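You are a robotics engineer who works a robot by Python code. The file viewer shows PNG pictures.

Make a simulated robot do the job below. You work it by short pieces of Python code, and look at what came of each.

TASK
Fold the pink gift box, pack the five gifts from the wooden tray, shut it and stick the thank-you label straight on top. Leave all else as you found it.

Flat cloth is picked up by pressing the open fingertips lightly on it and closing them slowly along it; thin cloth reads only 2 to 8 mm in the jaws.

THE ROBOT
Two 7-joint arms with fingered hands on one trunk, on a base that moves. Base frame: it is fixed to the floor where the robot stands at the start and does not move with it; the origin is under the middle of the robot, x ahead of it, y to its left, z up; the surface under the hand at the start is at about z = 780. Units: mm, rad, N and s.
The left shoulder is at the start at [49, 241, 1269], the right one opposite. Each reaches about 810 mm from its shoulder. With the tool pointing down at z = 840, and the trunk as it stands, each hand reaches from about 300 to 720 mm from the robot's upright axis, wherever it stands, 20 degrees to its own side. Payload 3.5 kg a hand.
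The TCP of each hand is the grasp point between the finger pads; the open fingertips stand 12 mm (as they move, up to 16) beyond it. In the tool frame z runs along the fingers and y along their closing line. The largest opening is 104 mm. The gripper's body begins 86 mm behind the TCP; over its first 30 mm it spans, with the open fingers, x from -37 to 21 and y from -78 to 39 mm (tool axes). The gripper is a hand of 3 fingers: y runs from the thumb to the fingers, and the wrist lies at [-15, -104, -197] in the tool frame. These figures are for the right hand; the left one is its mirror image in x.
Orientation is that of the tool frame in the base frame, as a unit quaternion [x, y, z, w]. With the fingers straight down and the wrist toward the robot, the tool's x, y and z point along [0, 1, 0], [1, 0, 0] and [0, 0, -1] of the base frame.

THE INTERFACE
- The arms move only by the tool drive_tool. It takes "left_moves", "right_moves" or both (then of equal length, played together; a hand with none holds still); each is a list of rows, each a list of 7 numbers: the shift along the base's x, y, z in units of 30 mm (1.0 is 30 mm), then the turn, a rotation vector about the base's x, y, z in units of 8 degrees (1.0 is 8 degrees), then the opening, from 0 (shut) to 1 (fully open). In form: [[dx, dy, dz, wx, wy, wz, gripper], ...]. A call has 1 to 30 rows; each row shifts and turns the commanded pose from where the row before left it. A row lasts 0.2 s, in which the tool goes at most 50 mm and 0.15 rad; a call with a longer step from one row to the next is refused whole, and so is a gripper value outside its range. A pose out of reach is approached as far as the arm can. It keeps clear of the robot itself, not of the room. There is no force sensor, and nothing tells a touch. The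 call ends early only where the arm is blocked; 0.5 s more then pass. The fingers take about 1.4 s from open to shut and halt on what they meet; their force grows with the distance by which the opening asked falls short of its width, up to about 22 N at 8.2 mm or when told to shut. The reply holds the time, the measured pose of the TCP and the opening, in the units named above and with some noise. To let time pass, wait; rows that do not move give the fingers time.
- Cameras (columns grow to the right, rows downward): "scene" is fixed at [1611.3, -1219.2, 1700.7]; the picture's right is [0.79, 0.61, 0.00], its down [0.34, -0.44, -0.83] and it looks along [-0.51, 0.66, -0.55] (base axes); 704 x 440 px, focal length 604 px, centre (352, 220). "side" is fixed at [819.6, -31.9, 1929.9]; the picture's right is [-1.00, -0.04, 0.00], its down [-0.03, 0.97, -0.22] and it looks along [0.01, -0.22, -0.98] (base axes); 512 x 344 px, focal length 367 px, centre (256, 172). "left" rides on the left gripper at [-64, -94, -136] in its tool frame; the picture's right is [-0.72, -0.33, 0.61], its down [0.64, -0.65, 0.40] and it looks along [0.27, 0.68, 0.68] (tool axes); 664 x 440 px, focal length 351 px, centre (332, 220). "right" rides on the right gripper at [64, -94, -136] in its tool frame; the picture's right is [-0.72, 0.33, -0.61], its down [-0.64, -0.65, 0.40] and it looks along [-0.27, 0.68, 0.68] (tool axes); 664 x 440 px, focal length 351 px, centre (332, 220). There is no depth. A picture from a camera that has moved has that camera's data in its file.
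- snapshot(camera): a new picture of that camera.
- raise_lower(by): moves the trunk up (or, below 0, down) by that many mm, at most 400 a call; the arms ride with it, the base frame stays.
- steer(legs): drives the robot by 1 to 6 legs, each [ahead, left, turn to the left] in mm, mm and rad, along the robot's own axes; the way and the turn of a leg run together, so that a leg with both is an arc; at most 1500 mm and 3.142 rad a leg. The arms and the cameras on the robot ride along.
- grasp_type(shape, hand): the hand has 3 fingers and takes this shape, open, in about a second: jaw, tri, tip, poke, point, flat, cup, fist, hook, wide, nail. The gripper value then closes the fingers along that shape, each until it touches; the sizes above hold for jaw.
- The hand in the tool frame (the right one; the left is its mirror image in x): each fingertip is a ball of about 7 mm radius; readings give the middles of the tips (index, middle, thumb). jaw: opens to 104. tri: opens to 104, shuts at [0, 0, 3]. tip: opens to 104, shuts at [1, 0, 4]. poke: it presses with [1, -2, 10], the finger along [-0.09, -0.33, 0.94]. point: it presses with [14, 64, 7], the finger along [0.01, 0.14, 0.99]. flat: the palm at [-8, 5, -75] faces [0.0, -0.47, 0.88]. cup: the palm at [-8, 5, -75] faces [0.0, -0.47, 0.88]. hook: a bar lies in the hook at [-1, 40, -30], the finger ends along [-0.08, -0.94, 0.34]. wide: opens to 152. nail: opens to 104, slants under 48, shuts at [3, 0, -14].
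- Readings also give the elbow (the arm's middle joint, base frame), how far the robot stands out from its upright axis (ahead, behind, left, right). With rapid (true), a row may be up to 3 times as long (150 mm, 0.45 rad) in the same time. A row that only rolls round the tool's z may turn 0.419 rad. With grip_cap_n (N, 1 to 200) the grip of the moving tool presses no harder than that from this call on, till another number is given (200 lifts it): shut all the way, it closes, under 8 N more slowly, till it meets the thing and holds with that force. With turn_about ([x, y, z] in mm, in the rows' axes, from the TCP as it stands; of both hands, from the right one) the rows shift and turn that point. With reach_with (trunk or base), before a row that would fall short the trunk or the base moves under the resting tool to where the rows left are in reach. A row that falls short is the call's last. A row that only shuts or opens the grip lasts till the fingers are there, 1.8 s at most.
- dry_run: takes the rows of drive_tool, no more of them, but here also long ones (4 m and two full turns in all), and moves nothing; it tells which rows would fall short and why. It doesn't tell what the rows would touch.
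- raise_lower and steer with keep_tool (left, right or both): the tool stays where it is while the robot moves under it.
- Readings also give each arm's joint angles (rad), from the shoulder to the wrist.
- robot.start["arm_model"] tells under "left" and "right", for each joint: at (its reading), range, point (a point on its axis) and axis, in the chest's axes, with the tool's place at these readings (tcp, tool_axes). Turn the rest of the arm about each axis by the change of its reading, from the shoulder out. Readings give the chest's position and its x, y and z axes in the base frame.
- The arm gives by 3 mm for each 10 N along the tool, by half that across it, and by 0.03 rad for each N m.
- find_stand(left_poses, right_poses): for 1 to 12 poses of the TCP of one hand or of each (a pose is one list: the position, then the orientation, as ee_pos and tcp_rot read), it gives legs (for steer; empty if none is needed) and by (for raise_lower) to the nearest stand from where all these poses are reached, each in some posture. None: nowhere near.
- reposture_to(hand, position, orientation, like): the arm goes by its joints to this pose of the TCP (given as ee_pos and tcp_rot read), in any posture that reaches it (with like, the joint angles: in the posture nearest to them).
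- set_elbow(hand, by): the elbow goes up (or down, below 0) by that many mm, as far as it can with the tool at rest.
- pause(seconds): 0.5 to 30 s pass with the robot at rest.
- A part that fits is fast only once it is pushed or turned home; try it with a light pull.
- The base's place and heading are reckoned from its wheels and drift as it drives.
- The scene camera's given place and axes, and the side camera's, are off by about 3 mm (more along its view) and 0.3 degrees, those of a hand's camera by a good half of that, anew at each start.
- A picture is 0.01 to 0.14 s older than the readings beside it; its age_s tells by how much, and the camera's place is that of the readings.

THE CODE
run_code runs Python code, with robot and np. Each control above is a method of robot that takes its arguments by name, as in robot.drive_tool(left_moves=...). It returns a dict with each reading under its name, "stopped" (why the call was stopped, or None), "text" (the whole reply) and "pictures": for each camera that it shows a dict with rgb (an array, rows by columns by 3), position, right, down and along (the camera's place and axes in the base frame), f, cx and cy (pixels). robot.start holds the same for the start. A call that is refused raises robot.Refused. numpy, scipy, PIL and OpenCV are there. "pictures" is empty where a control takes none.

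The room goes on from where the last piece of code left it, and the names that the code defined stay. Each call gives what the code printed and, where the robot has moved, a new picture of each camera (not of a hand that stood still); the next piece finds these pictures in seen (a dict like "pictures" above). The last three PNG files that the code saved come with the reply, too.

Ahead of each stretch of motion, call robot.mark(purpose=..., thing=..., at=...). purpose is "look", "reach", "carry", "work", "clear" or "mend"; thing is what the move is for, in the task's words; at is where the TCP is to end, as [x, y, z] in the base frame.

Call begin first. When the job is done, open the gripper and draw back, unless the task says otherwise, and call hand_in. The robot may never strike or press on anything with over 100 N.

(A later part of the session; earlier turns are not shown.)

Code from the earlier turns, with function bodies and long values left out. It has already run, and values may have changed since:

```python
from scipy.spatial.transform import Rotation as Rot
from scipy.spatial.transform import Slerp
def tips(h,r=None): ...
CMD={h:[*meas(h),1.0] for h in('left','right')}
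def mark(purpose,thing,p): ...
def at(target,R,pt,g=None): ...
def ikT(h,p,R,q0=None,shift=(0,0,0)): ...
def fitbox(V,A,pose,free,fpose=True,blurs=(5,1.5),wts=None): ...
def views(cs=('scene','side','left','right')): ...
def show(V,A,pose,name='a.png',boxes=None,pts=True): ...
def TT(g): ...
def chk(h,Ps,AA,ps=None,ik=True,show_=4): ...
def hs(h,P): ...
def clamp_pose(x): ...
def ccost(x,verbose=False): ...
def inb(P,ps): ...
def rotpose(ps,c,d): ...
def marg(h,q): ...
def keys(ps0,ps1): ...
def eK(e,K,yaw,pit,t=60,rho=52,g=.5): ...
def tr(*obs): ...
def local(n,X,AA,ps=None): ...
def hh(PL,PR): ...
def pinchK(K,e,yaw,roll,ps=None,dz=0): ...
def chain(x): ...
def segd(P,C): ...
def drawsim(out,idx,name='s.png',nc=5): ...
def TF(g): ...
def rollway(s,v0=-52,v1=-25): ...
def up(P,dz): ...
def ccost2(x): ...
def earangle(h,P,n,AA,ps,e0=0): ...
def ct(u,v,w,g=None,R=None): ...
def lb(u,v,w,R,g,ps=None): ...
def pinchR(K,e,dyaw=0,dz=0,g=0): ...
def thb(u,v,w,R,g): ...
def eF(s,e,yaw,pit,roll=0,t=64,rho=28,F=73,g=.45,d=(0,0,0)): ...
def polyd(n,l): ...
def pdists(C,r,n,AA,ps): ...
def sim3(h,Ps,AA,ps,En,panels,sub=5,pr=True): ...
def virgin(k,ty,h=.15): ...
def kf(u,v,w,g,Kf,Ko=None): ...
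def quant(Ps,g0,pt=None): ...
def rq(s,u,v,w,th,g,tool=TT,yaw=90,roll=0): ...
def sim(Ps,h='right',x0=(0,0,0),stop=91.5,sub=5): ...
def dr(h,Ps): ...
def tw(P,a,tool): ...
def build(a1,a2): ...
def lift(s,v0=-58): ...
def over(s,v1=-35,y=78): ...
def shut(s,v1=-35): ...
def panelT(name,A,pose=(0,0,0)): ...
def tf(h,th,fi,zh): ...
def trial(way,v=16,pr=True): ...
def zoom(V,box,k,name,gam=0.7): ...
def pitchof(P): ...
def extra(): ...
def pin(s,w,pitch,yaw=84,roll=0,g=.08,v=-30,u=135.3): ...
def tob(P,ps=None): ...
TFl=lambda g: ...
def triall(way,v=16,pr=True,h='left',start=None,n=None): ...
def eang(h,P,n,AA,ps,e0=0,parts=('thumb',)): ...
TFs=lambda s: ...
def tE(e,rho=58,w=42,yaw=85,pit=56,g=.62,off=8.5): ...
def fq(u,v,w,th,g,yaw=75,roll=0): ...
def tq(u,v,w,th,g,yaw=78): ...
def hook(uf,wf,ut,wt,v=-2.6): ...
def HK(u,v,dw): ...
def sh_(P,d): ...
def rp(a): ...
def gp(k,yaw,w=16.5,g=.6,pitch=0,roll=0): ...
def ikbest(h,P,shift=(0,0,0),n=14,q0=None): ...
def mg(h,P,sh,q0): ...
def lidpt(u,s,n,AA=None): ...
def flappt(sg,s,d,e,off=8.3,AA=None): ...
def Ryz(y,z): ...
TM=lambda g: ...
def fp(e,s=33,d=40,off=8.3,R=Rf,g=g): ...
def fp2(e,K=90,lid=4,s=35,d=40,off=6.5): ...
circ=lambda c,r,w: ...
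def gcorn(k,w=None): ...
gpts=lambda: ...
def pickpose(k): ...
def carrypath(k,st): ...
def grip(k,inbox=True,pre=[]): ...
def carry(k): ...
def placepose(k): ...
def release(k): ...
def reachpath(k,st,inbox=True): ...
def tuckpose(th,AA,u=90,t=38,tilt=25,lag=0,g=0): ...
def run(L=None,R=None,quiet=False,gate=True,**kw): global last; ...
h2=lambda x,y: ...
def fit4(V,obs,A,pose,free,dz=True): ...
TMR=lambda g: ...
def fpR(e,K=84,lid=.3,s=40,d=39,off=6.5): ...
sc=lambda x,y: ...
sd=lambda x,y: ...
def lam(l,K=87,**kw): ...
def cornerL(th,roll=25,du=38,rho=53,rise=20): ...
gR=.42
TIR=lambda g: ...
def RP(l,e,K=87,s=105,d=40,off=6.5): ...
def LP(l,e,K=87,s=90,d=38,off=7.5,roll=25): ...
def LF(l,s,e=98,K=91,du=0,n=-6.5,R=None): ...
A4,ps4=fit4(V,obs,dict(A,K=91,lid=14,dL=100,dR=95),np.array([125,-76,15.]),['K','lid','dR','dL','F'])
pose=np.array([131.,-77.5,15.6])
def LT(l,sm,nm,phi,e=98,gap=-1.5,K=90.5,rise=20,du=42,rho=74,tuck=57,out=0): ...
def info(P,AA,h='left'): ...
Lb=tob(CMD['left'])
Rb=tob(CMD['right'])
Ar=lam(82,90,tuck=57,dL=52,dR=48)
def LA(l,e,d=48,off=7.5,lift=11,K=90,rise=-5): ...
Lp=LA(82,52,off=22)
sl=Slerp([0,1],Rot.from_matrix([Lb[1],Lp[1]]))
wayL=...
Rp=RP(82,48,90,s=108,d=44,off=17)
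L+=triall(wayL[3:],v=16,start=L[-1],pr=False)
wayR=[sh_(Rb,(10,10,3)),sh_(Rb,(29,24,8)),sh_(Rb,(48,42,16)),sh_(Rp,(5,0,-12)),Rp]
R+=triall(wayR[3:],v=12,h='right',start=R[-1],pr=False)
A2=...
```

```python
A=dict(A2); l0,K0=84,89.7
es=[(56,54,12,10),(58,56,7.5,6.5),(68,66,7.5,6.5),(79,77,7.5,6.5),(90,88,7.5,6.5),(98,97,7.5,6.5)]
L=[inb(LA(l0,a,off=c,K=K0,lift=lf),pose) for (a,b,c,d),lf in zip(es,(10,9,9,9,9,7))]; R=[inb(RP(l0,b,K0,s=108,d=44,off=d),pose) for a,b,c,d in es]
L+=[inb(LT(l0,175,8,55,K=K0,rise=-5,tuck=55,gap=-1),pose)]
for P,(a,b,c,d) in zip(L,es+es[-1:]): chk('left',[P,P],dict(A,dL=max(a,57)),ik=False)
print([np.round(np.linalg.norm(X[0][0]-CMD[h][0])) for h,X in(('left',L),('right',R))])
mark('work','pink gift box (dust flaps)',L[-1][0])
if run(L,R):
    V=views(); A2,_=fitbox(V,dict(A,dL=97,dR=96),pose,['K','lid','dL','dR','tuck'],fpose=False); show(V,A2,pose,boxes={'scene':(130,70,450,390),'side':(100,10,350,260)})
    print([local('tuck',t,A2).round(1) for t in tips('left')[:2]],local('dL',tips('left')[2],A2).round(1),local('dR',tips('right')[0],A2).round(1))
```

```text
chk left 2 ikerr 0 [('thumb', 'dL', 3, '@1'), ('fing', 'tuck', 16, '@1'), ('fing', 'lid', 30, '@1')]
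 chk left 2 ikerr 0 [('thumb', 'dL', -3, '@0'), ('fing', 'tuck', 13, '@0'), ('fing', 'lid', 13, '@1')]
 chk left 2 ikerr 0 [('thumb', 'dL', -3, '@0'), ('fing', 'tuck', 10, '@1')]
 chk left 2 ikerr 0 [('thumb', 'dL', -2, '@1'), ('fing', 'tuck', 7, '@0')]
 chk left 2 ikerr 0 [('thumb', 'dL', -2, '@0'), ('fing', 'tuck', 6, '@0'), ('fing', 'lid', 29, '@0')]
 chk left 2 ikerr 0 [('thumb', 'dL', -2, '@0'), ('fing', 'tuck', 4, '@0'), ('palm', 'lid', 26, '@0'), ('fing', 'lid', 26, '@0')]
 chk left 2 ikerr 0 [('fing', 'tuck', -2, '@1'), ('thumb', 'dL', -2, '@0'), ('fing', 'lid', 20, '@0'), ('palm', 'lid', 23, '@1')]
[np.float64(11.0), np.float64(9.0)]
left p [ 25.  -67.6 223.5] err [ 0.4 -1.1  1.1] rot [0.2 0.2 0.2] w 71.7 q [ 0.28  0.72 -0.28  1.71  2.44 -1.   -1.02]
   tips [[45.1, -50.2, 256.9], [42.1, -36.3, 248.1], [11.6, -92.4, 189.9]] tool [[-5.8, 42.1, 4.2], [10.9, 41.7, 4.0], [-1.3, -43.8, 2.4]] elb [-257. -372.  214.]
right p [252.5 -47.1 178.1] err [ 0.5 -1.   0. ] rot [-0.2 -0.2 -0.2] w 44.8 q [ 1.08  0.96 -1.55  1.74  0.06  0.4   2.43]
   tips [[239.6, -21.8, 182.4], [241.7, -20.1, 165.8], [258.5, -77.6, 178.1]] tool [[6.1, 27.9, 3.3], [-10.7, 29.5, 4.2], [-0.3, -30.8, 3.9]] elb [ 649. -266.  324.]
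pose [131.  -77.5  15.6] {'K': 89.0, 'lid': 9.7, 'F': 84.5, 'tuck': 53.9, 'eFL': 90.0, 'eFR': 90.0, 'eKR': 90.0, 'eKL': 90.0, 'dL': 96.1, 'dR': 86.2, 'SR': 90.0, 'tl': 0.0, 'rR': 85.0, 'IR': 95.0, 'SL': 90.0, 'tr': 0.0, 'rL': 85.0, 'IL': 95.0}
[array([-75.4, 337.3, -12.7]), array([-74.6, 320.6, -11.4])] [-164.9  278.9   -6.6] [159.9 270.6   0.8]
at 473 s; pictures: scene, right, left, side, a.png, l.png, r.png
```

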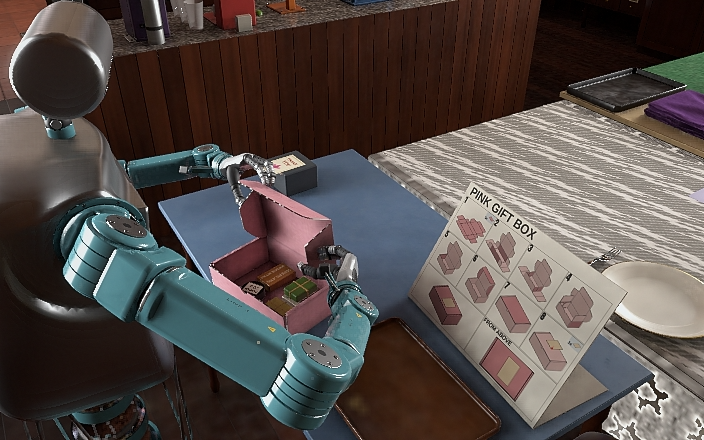

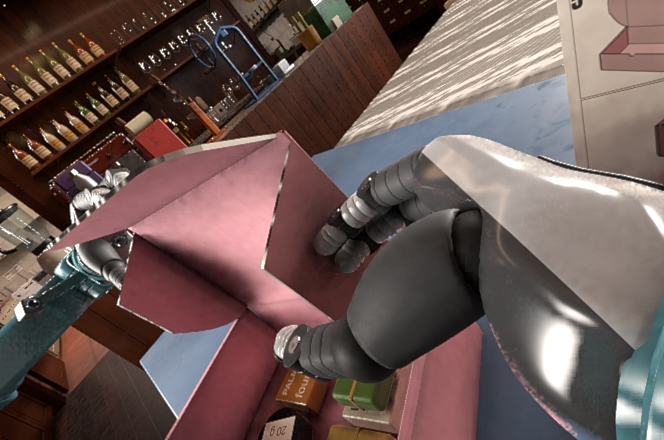

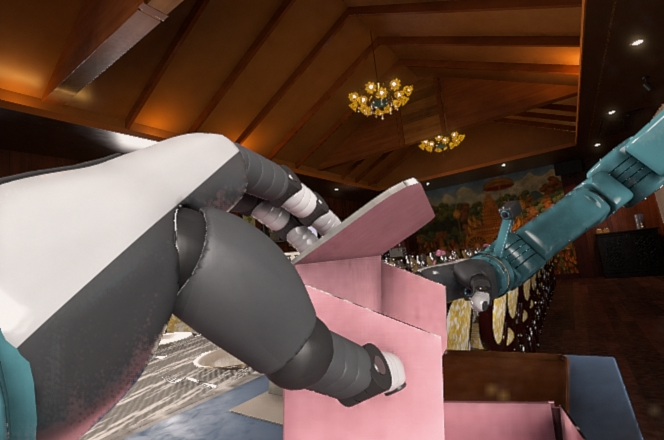

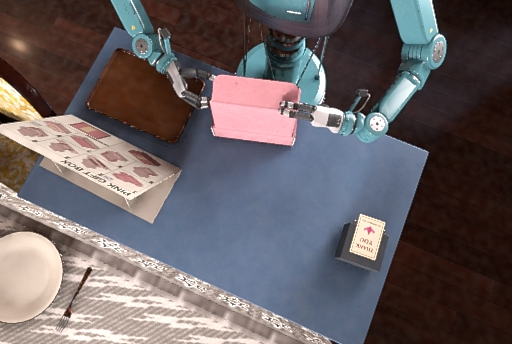

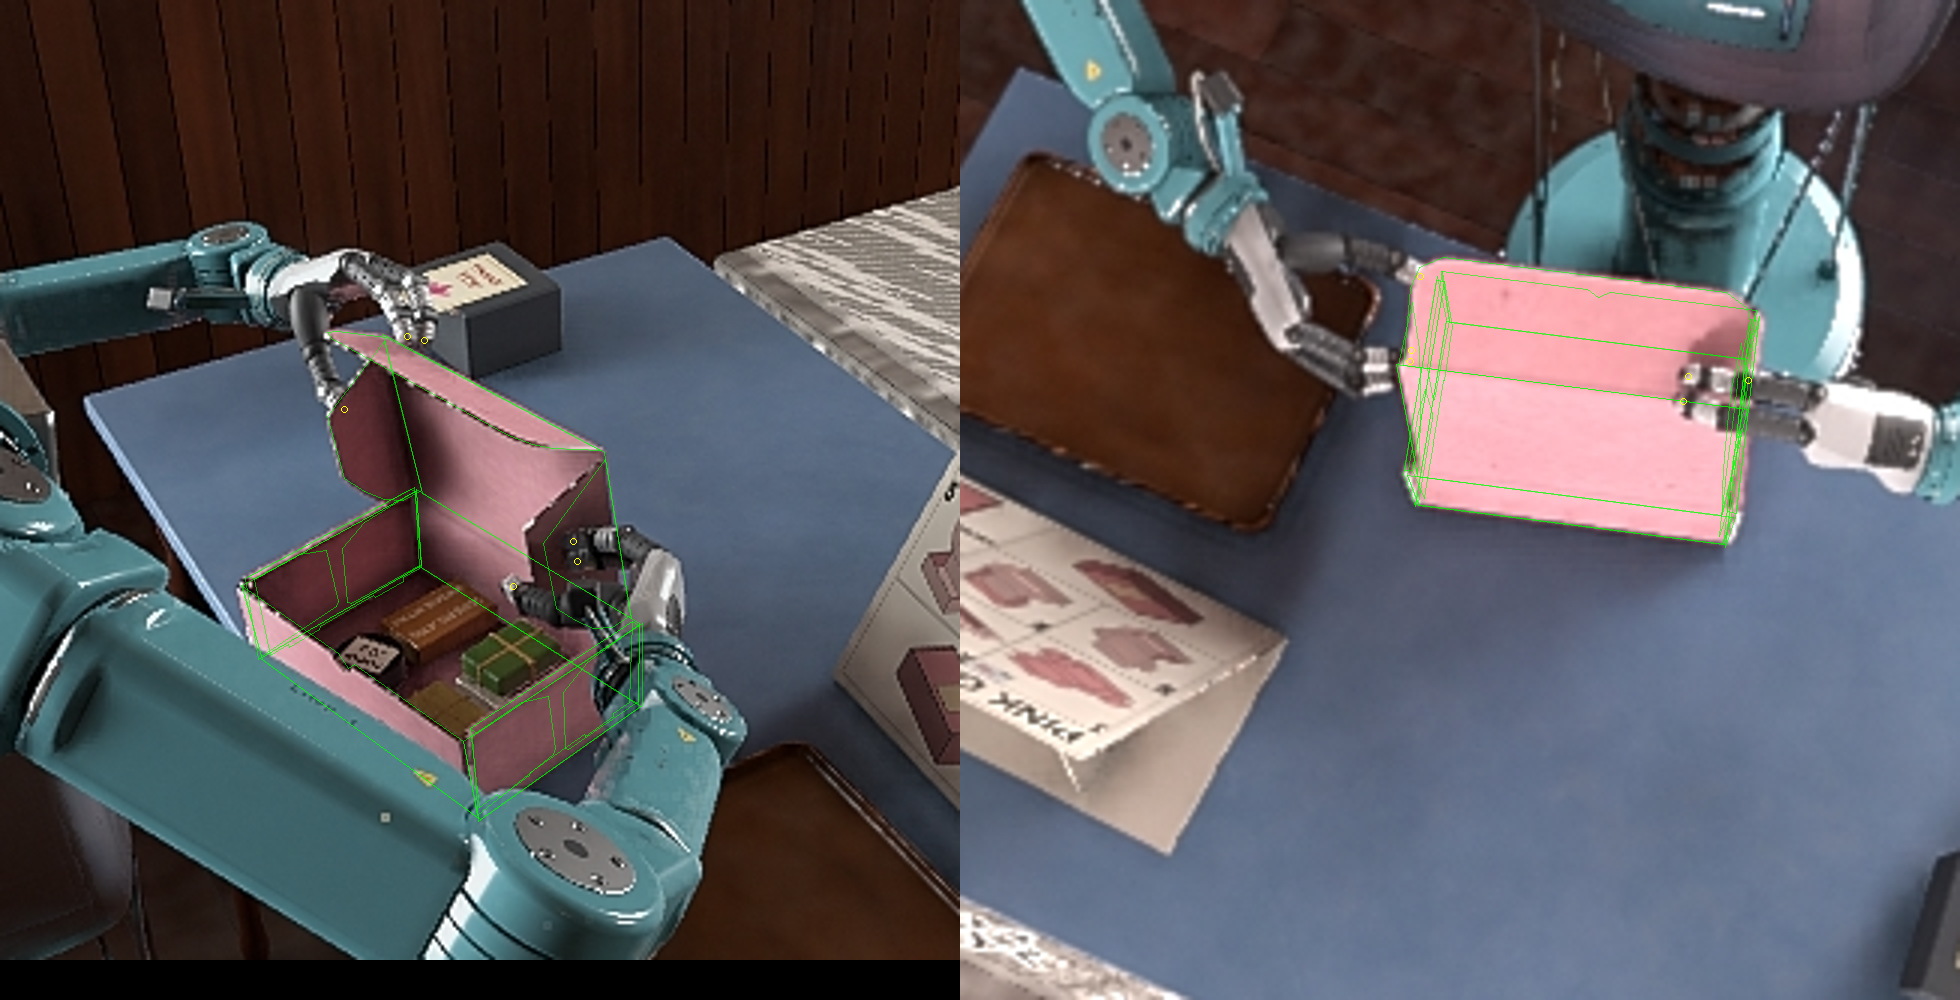

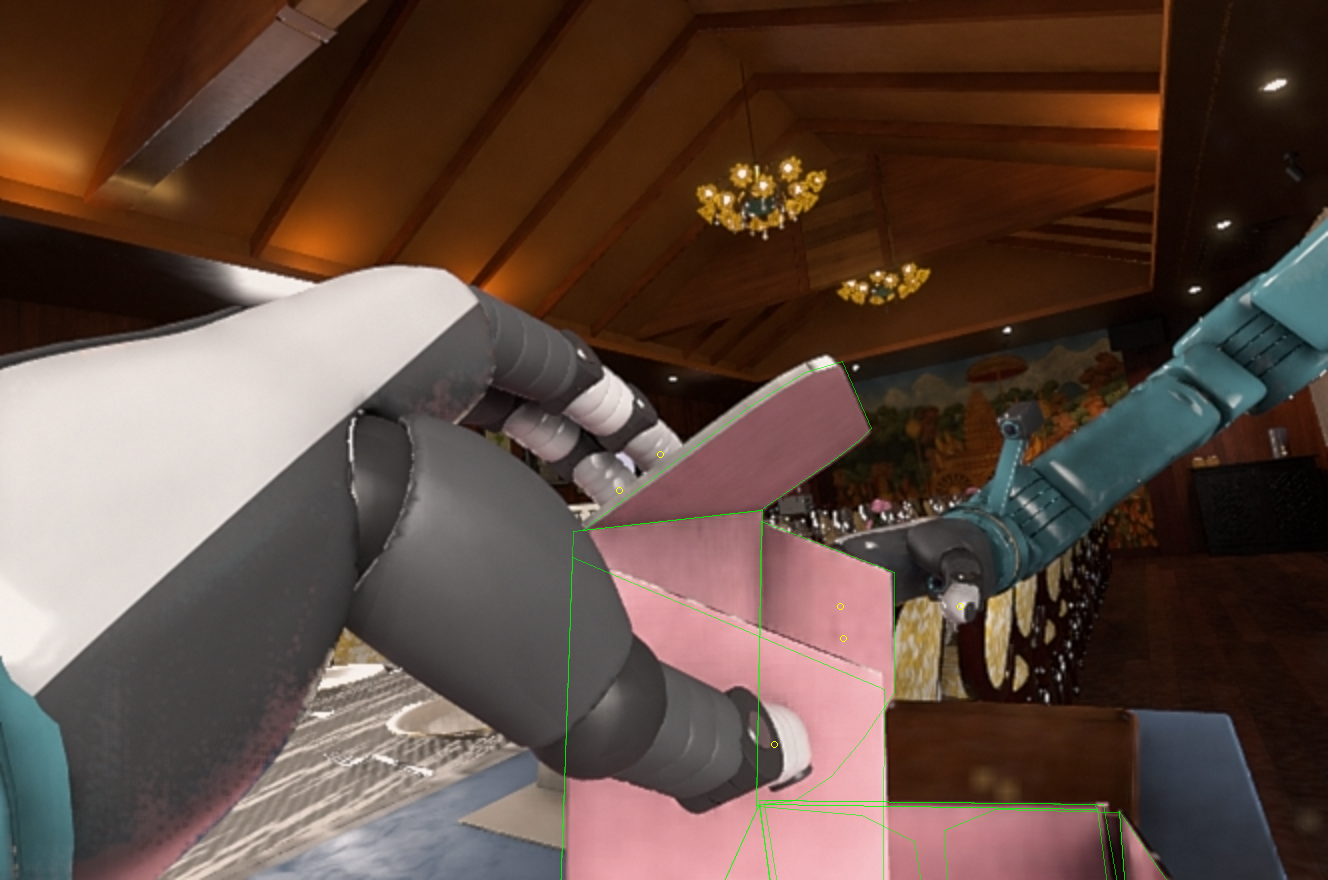

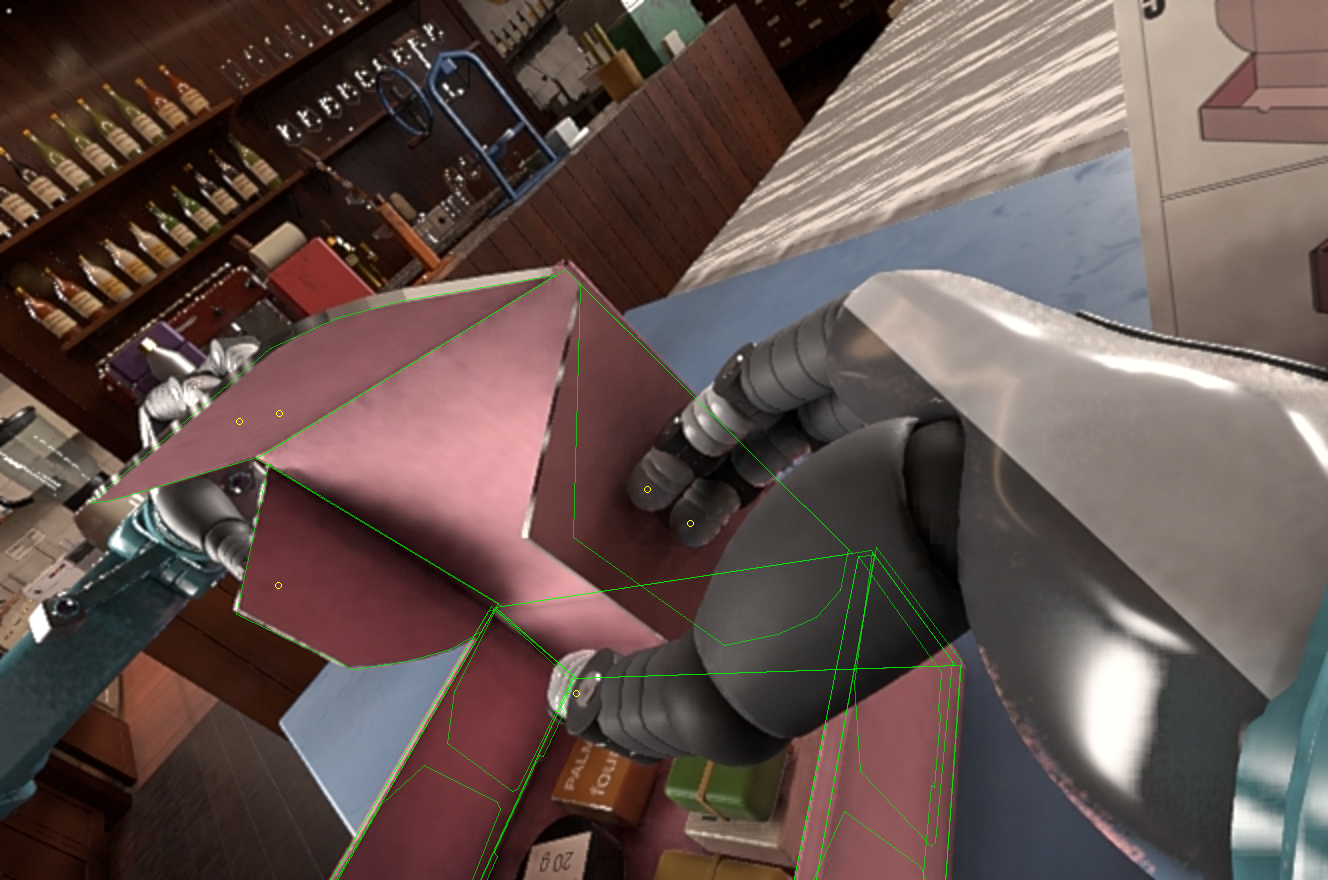

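```python
ls=[81,78,74.5,71,67.5,64]
L=[inb(LT(l,176,11,55,K=90.3,rise=-5,tuck=56,gap=-2.5),pose) for l in ls]; R=[inb(RP(l,97.5,90.3,s=110,d=43),pose) for l in ls]
print([np.round(X[0][0]-CMD[h][0]) for h,X in(('left',L),('right',R))])
mark('work','pink gift box (lid)',L[-1][0])
if run(L,R):
    V=views(); A2,_=fitbox(V,lam(66,90.3,dL=97,dR=97,tuck=58),pose,['K','lid','tuck'],fpose=False); show(V,A2,pose,boxes={'scene':(130,70,450,390),'side':(100,10,350,260)})
    print([local('tuck',t,A2).round(1) for t in tips('left')[:2]],local('dL',tips('left')[2],A2).round(1),local('dR',tips('right')[0],A2).round(1))
```

```text
[array([  4., -11.,  -3.]), array([ 1., -5., -1.])]
left p [  40.  -116.5  199.8] err [ 1.4 -1.6  1.8] rot [ 0.3 -0.1  0.2] w 70.5 q [ 0.08  0.69 -0.18  1.86  2.36 -1.03 -1.37]
   tips [[63.8, -110.8, 236.3], [60.3, -94.1, 232.7], [23.4, -127.1, 161.0]] tool [[-6.2, 43.3, 4.2], [11.3, 43.0, 4.1], [0.5, -43.4, 2.8]] elb [-250. -417.  201.]
right p [262.  -78.5 153.5] err [ 1.4 -0.9 -1.6] rot [-0.2 -0.2 -0.2] w 44.4 q [ 0.95  1.01 -1.5   1.79  0.08  0.41  2.32]
   tips [[249.0, -53.2, 157.8], [251.1, -51.4, 141.2], [267.9, -108.9, 153.5]] tool [[6.1, 27.9, 3.3], [-10.7, 29.5, 4.2], [-0.3, -30.8, 3.9]] elb [ 658. -288.  314.]
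pose [131.  -77.5  15.6] {'K': 92.5, 'lid': 22.2, 'F': 84.5, 'tuck': 55.5, 'eFL': 90.0, 'eFR': 90.0, 'eKR': 90.0, 'eKL': 90.0, 'dL': 97.0, 'dR': 97.0, 'SR': 90.0, 'tl': 0.0, 'rR': 85.0, 'IR': 95.0, 'SL': 90.0, 'tr': 0.0, 'rL': 85.0, 'IL': 95.0}
[array([-73.6, 347. ,  -6.9]), array([-72.6, 329.5,  -6.3])] [-171.2  274.6   -6. ] [162.6 267.3  -8.3]
at 475 s; pictures: scene, right, left, side, a.png, l.png, r.png
```

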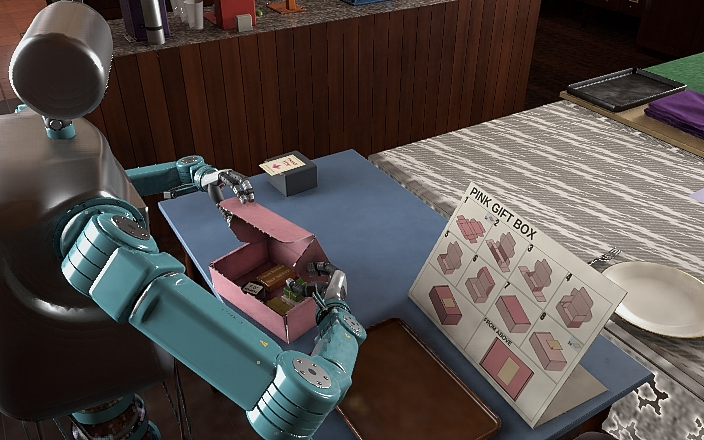

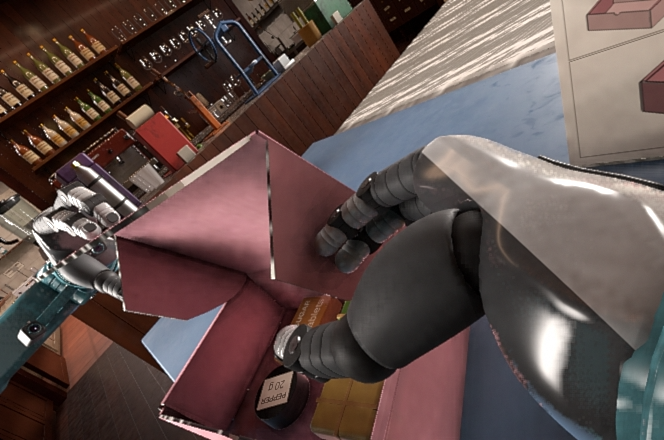

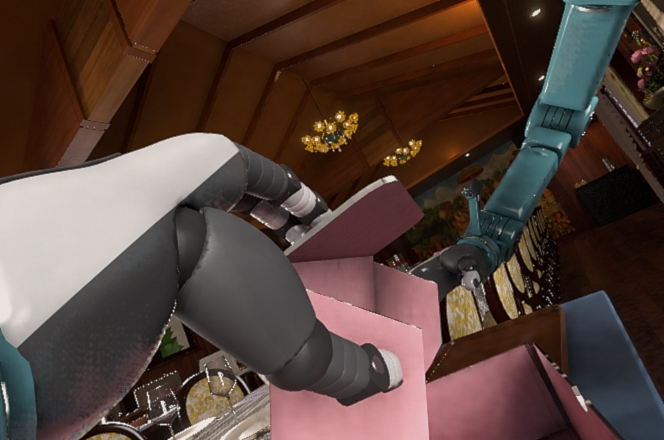

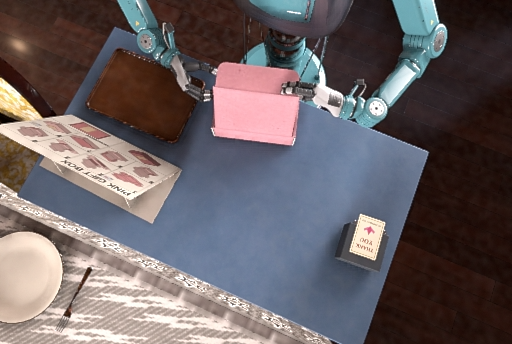

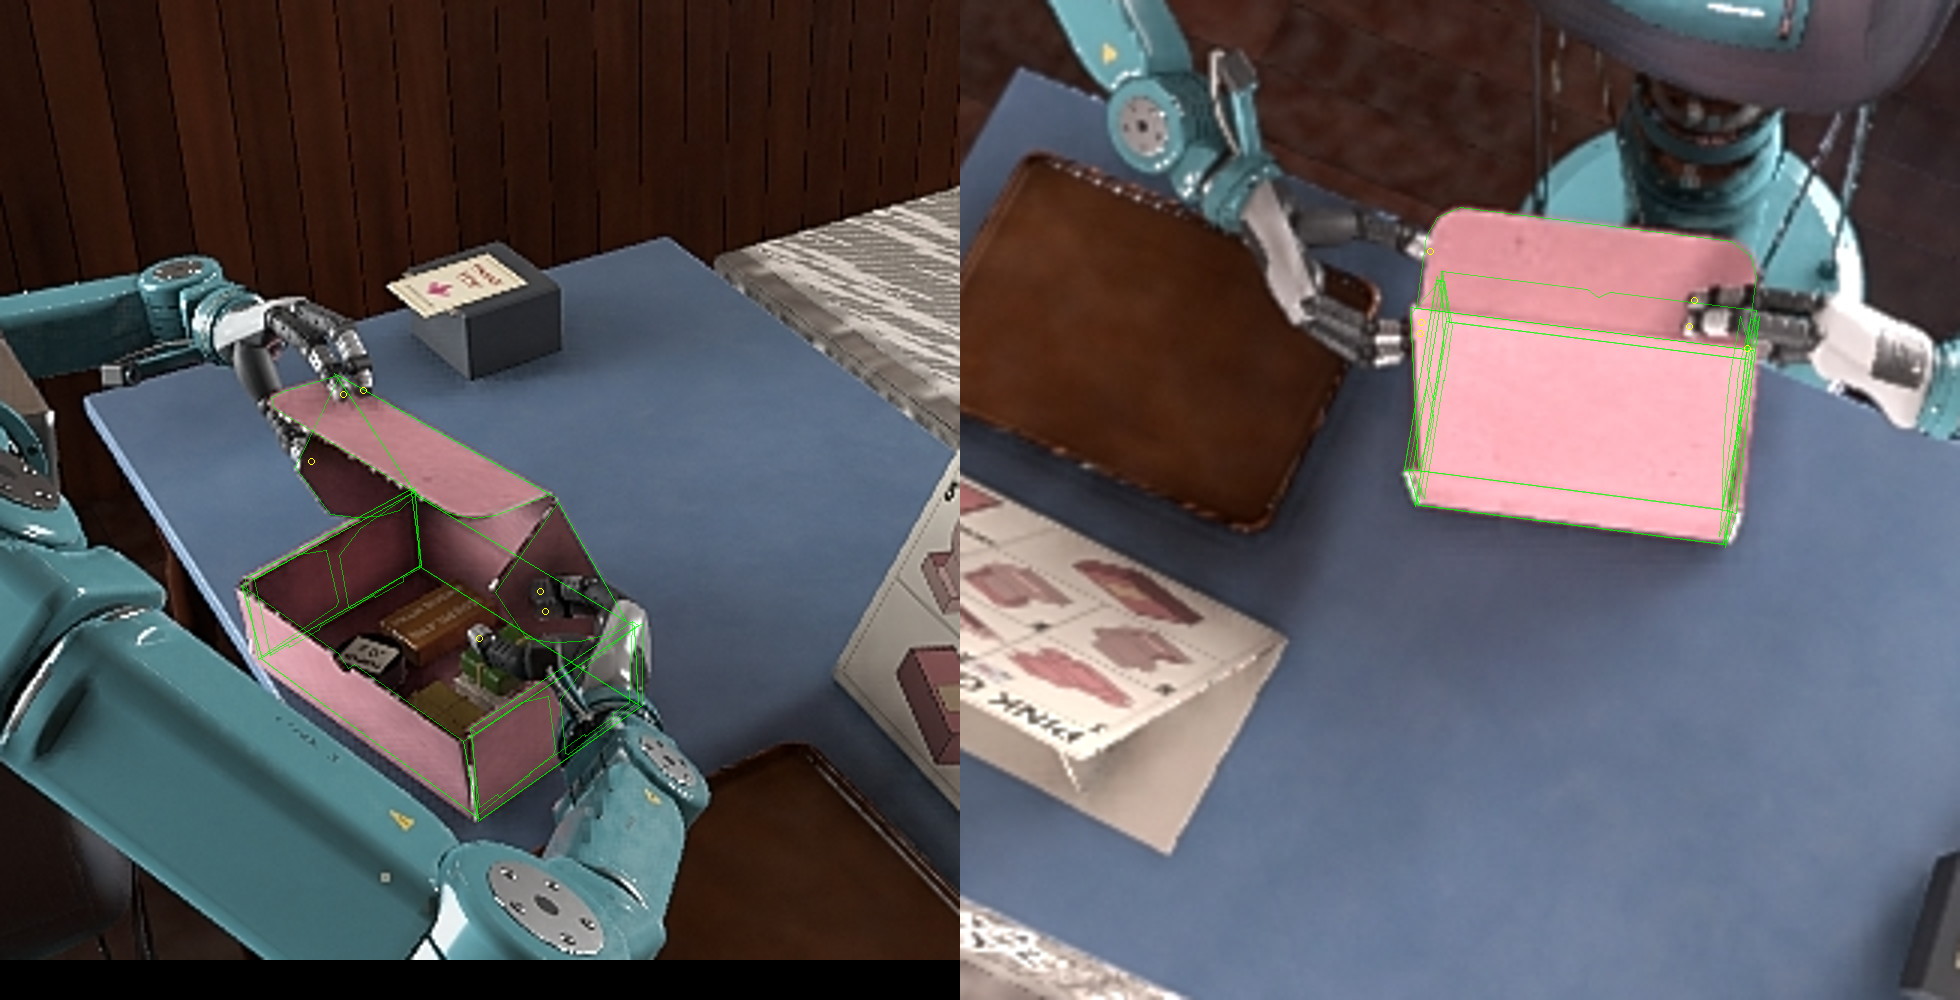

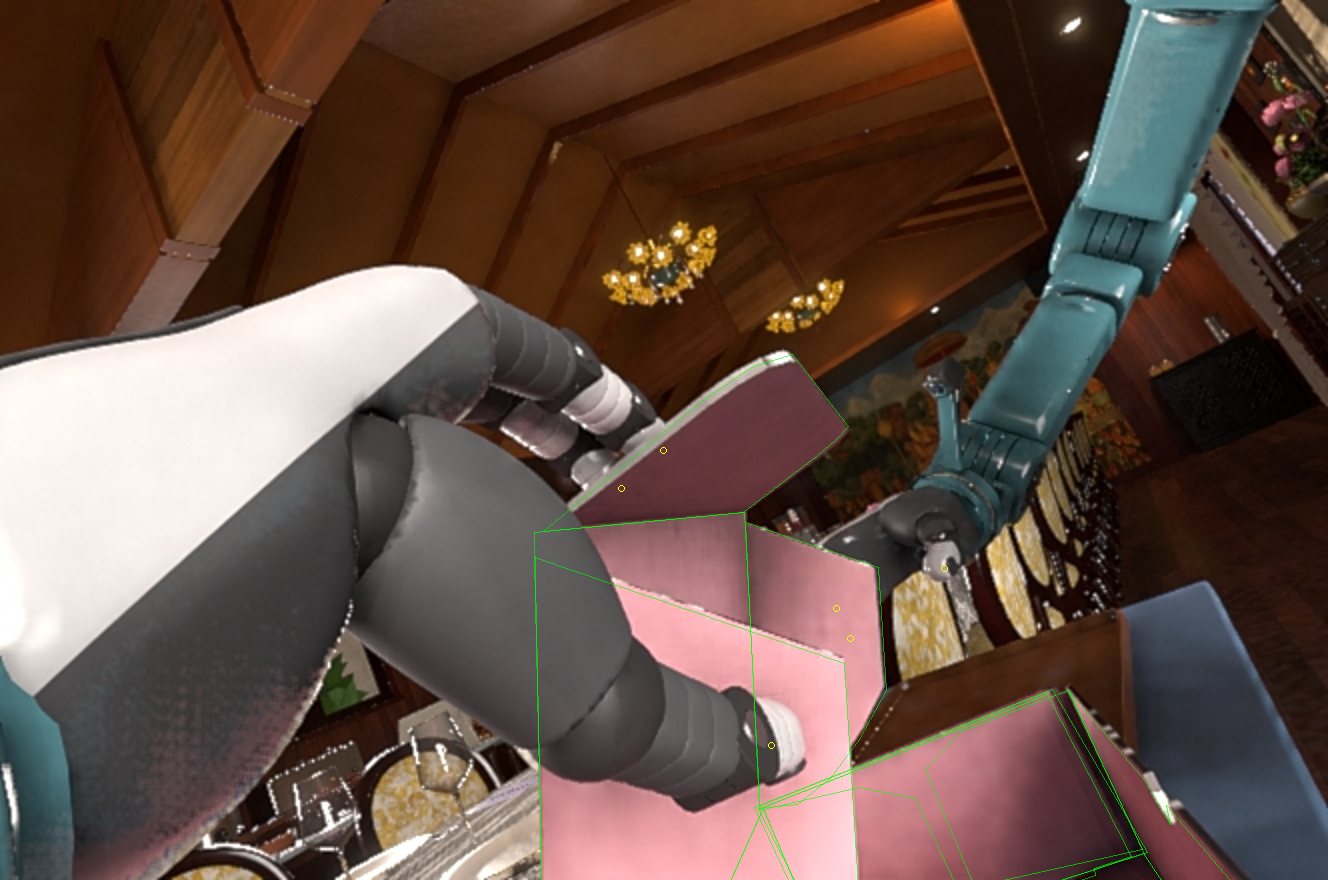

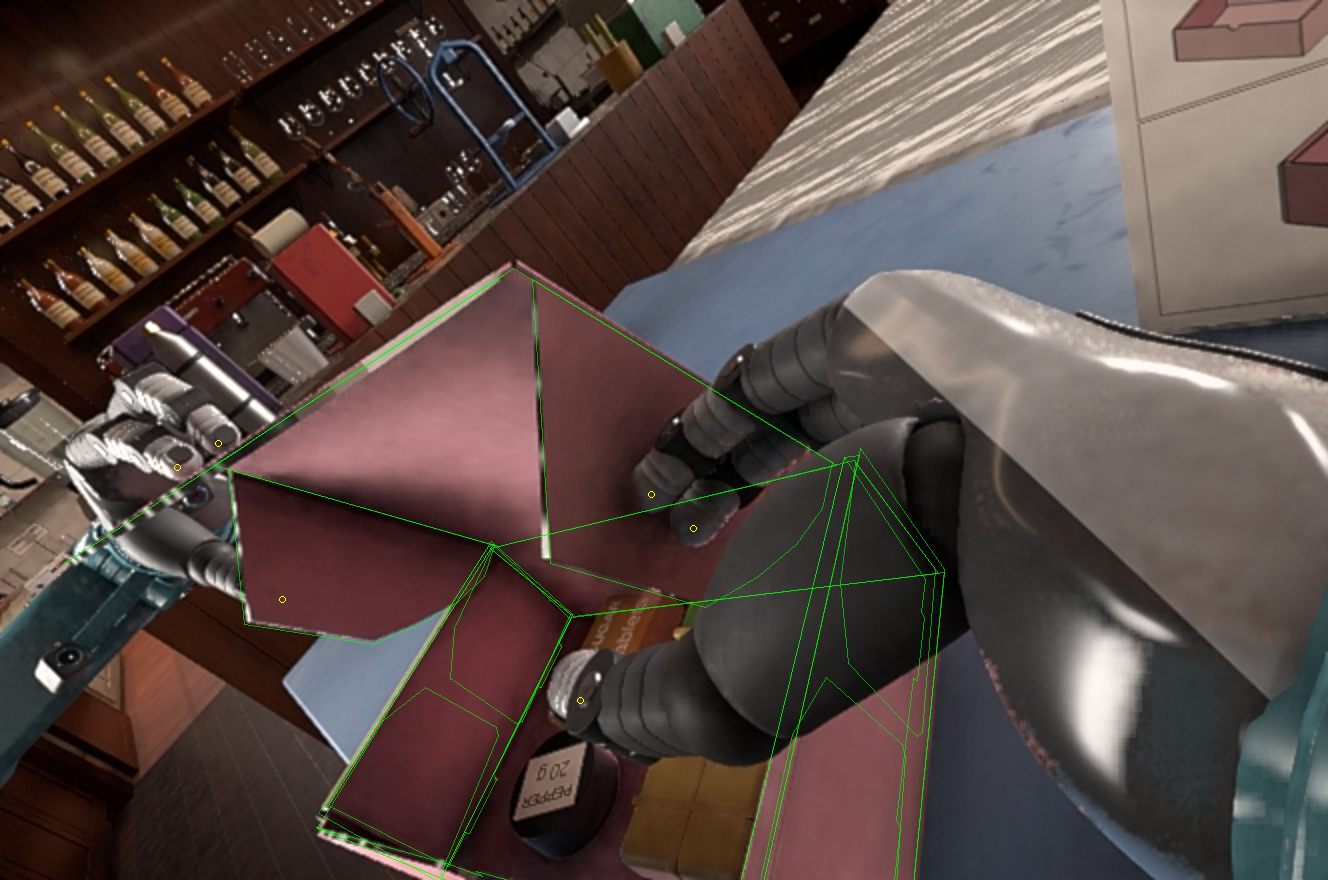

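```python
A=dict(A2)
pl=[(60,176,11,55),(55.5,176,10,54),(51,175,7,52),(47,170,-2,48),(44,158,-9,44),(41,146,-11,39),(38,136,-11,35)]
L=[inb(LT(l,s,n,ph,K=90.8,rise=-5,tuck=56,gap=-2.5,e=97),pose) for l,s,n,ph in pl]; R=[inb(RP(l,96.5,90.8,s=110+(64-l)*.25,d=43),pose) for l,_,_,_ in pl]
for i in(2,4,6): AA=lam(pl[i][0],90.8,dL=96,dR=96,tuck=56); chk('left',[L[i]]*2,AA); chk('right',[R[i]]*2,AA); info(tob(L[i]),AA)
mark('work','pink gift box (lid)',L[-1][0])
if run(L,R):
    V=views(); A2,_=fitbox(V,lam(39,91,dL=96,dR=96,tuck=56),pose,['K','lid','tuck'],fpose=False); show(V,A2,pose,boxes={'scene':(130,70,450,390),'side':(100,10,350,260)})
    print([local('lid',t,A2).round(1) for t in tips('left')])
```

```text
chk left 2 ikerr 0 [('fing', 'tuck', -3, '@0'), ('thumb', 'dL', -3, '@0'), ('fing', 'lid', 19, '@1'), ('palm', 'lid', 22, '@0')]
 chk right 2 ikerr 0 [('fing', 'dR', -2, '@1'), ('thumb', 'dR', 22, '@1')]
   fing lid [[-76, 178, 12], [-75, 167, 0]] thumb lid [-119, 116, 53] w 136.0 wrist [-177. -166.  181.]
 chk left 2 ikerr 0 [('fing', 'tuck', -3, '@0'), ('thumb', 'dL', -3, '@0'), ('fing', 'lid', 8, '@1'), ('palm', 'lid', 26, '@1')]
 chk right 2 ikerr 0 [('fing', 'dR', -2, '@1'), ('thumb', 'dR', 24, '@1')]
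   fing lid [[-77, 163, -5], [-76, 150, -16]] thumb lid [-120, 107, 44] w 123.0 wrist [-181. -159.  167.]
 chk left 2 ikerr 0 [('fing', 'lid', -3, '@0'), ('thumb', 'dL', -3, '@0'), ('fing', 'dL', 17, '@0'), ('palm', 'lid', 25, '@0')]
 chk right 2 ikerr 0 [('fing', 'dR', -2, '@1'), ('fing', 'SR', 15, '@1'), ('thumb', 'F', 26, '@1'), ('thumb', 'SR', 28, '@1')]
   fing lid [[-76, 140, -6], [-75, 126, -15]] thumb lid [-119, 93, 51] w 96.0 wrist [-181. -154.  139.]
left p [  41.6 -127.8  136.9] err [ 1.3 -2.5  1.9] rot [ 0.9 -0.3  0.3] w 68.5 q [ 0.03  0.6  -0.2   1.71  2.33 -1.15 -1.64]
   tips [[64.7, -126.5, 172.1], [61.5, -108.8, 168.1], [24.0, -134.1, 97.6]] tool [[-6.1, 41.6, 3.3], [12.1, 39.5, 4.9], [0.5, -43.4, 2.8]] elb [-227. -426.  185.]
right p [ 271.6 -110.2  112.1] err [ 1.7 -2.  -0.7] rot [-0.2 -0.2 -0.2] w 44.2 q [ 0.78  1.01 -1.44  1.76  0.11  0.45  2.17]
   tips [[257.0, -84.8, 115.7], [260.7, -83.1, 99.8], [278.3, -138.8, 110.2]] tool [[5.7, 28.5, 5.0], [-10.7, 29.5, 4.2], [-2.3, -29.2, 3.0]] elb [ 658. -310.  291.]
pose [131.  -77.5  15.6] {'K': 56.4, 'lid': 88.2, 'F': 84.5, 'tuck': 51.1, 'eFL': 90.0, 'eFR': 90.0, 'eKR': 90.0, 'eKL': 90.0, 'dL': 96.0, 'dR': 96.0, 'SR': 90.0, 'tl': 0.0, 'rR': 85.0, 'IR': 95.0, 'SL': 90.0, 'tr': 0.0, 'rL': 85.0, 'IL': 95.0}
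[array([-77. , 347.1,   3.2]), array([-75.3, 330.1,  -3.9]), array([-118.3,  300.9,   61.8])]
at 477 s; pictures: scene, right, left, side, a.png, l.png, r.png
```

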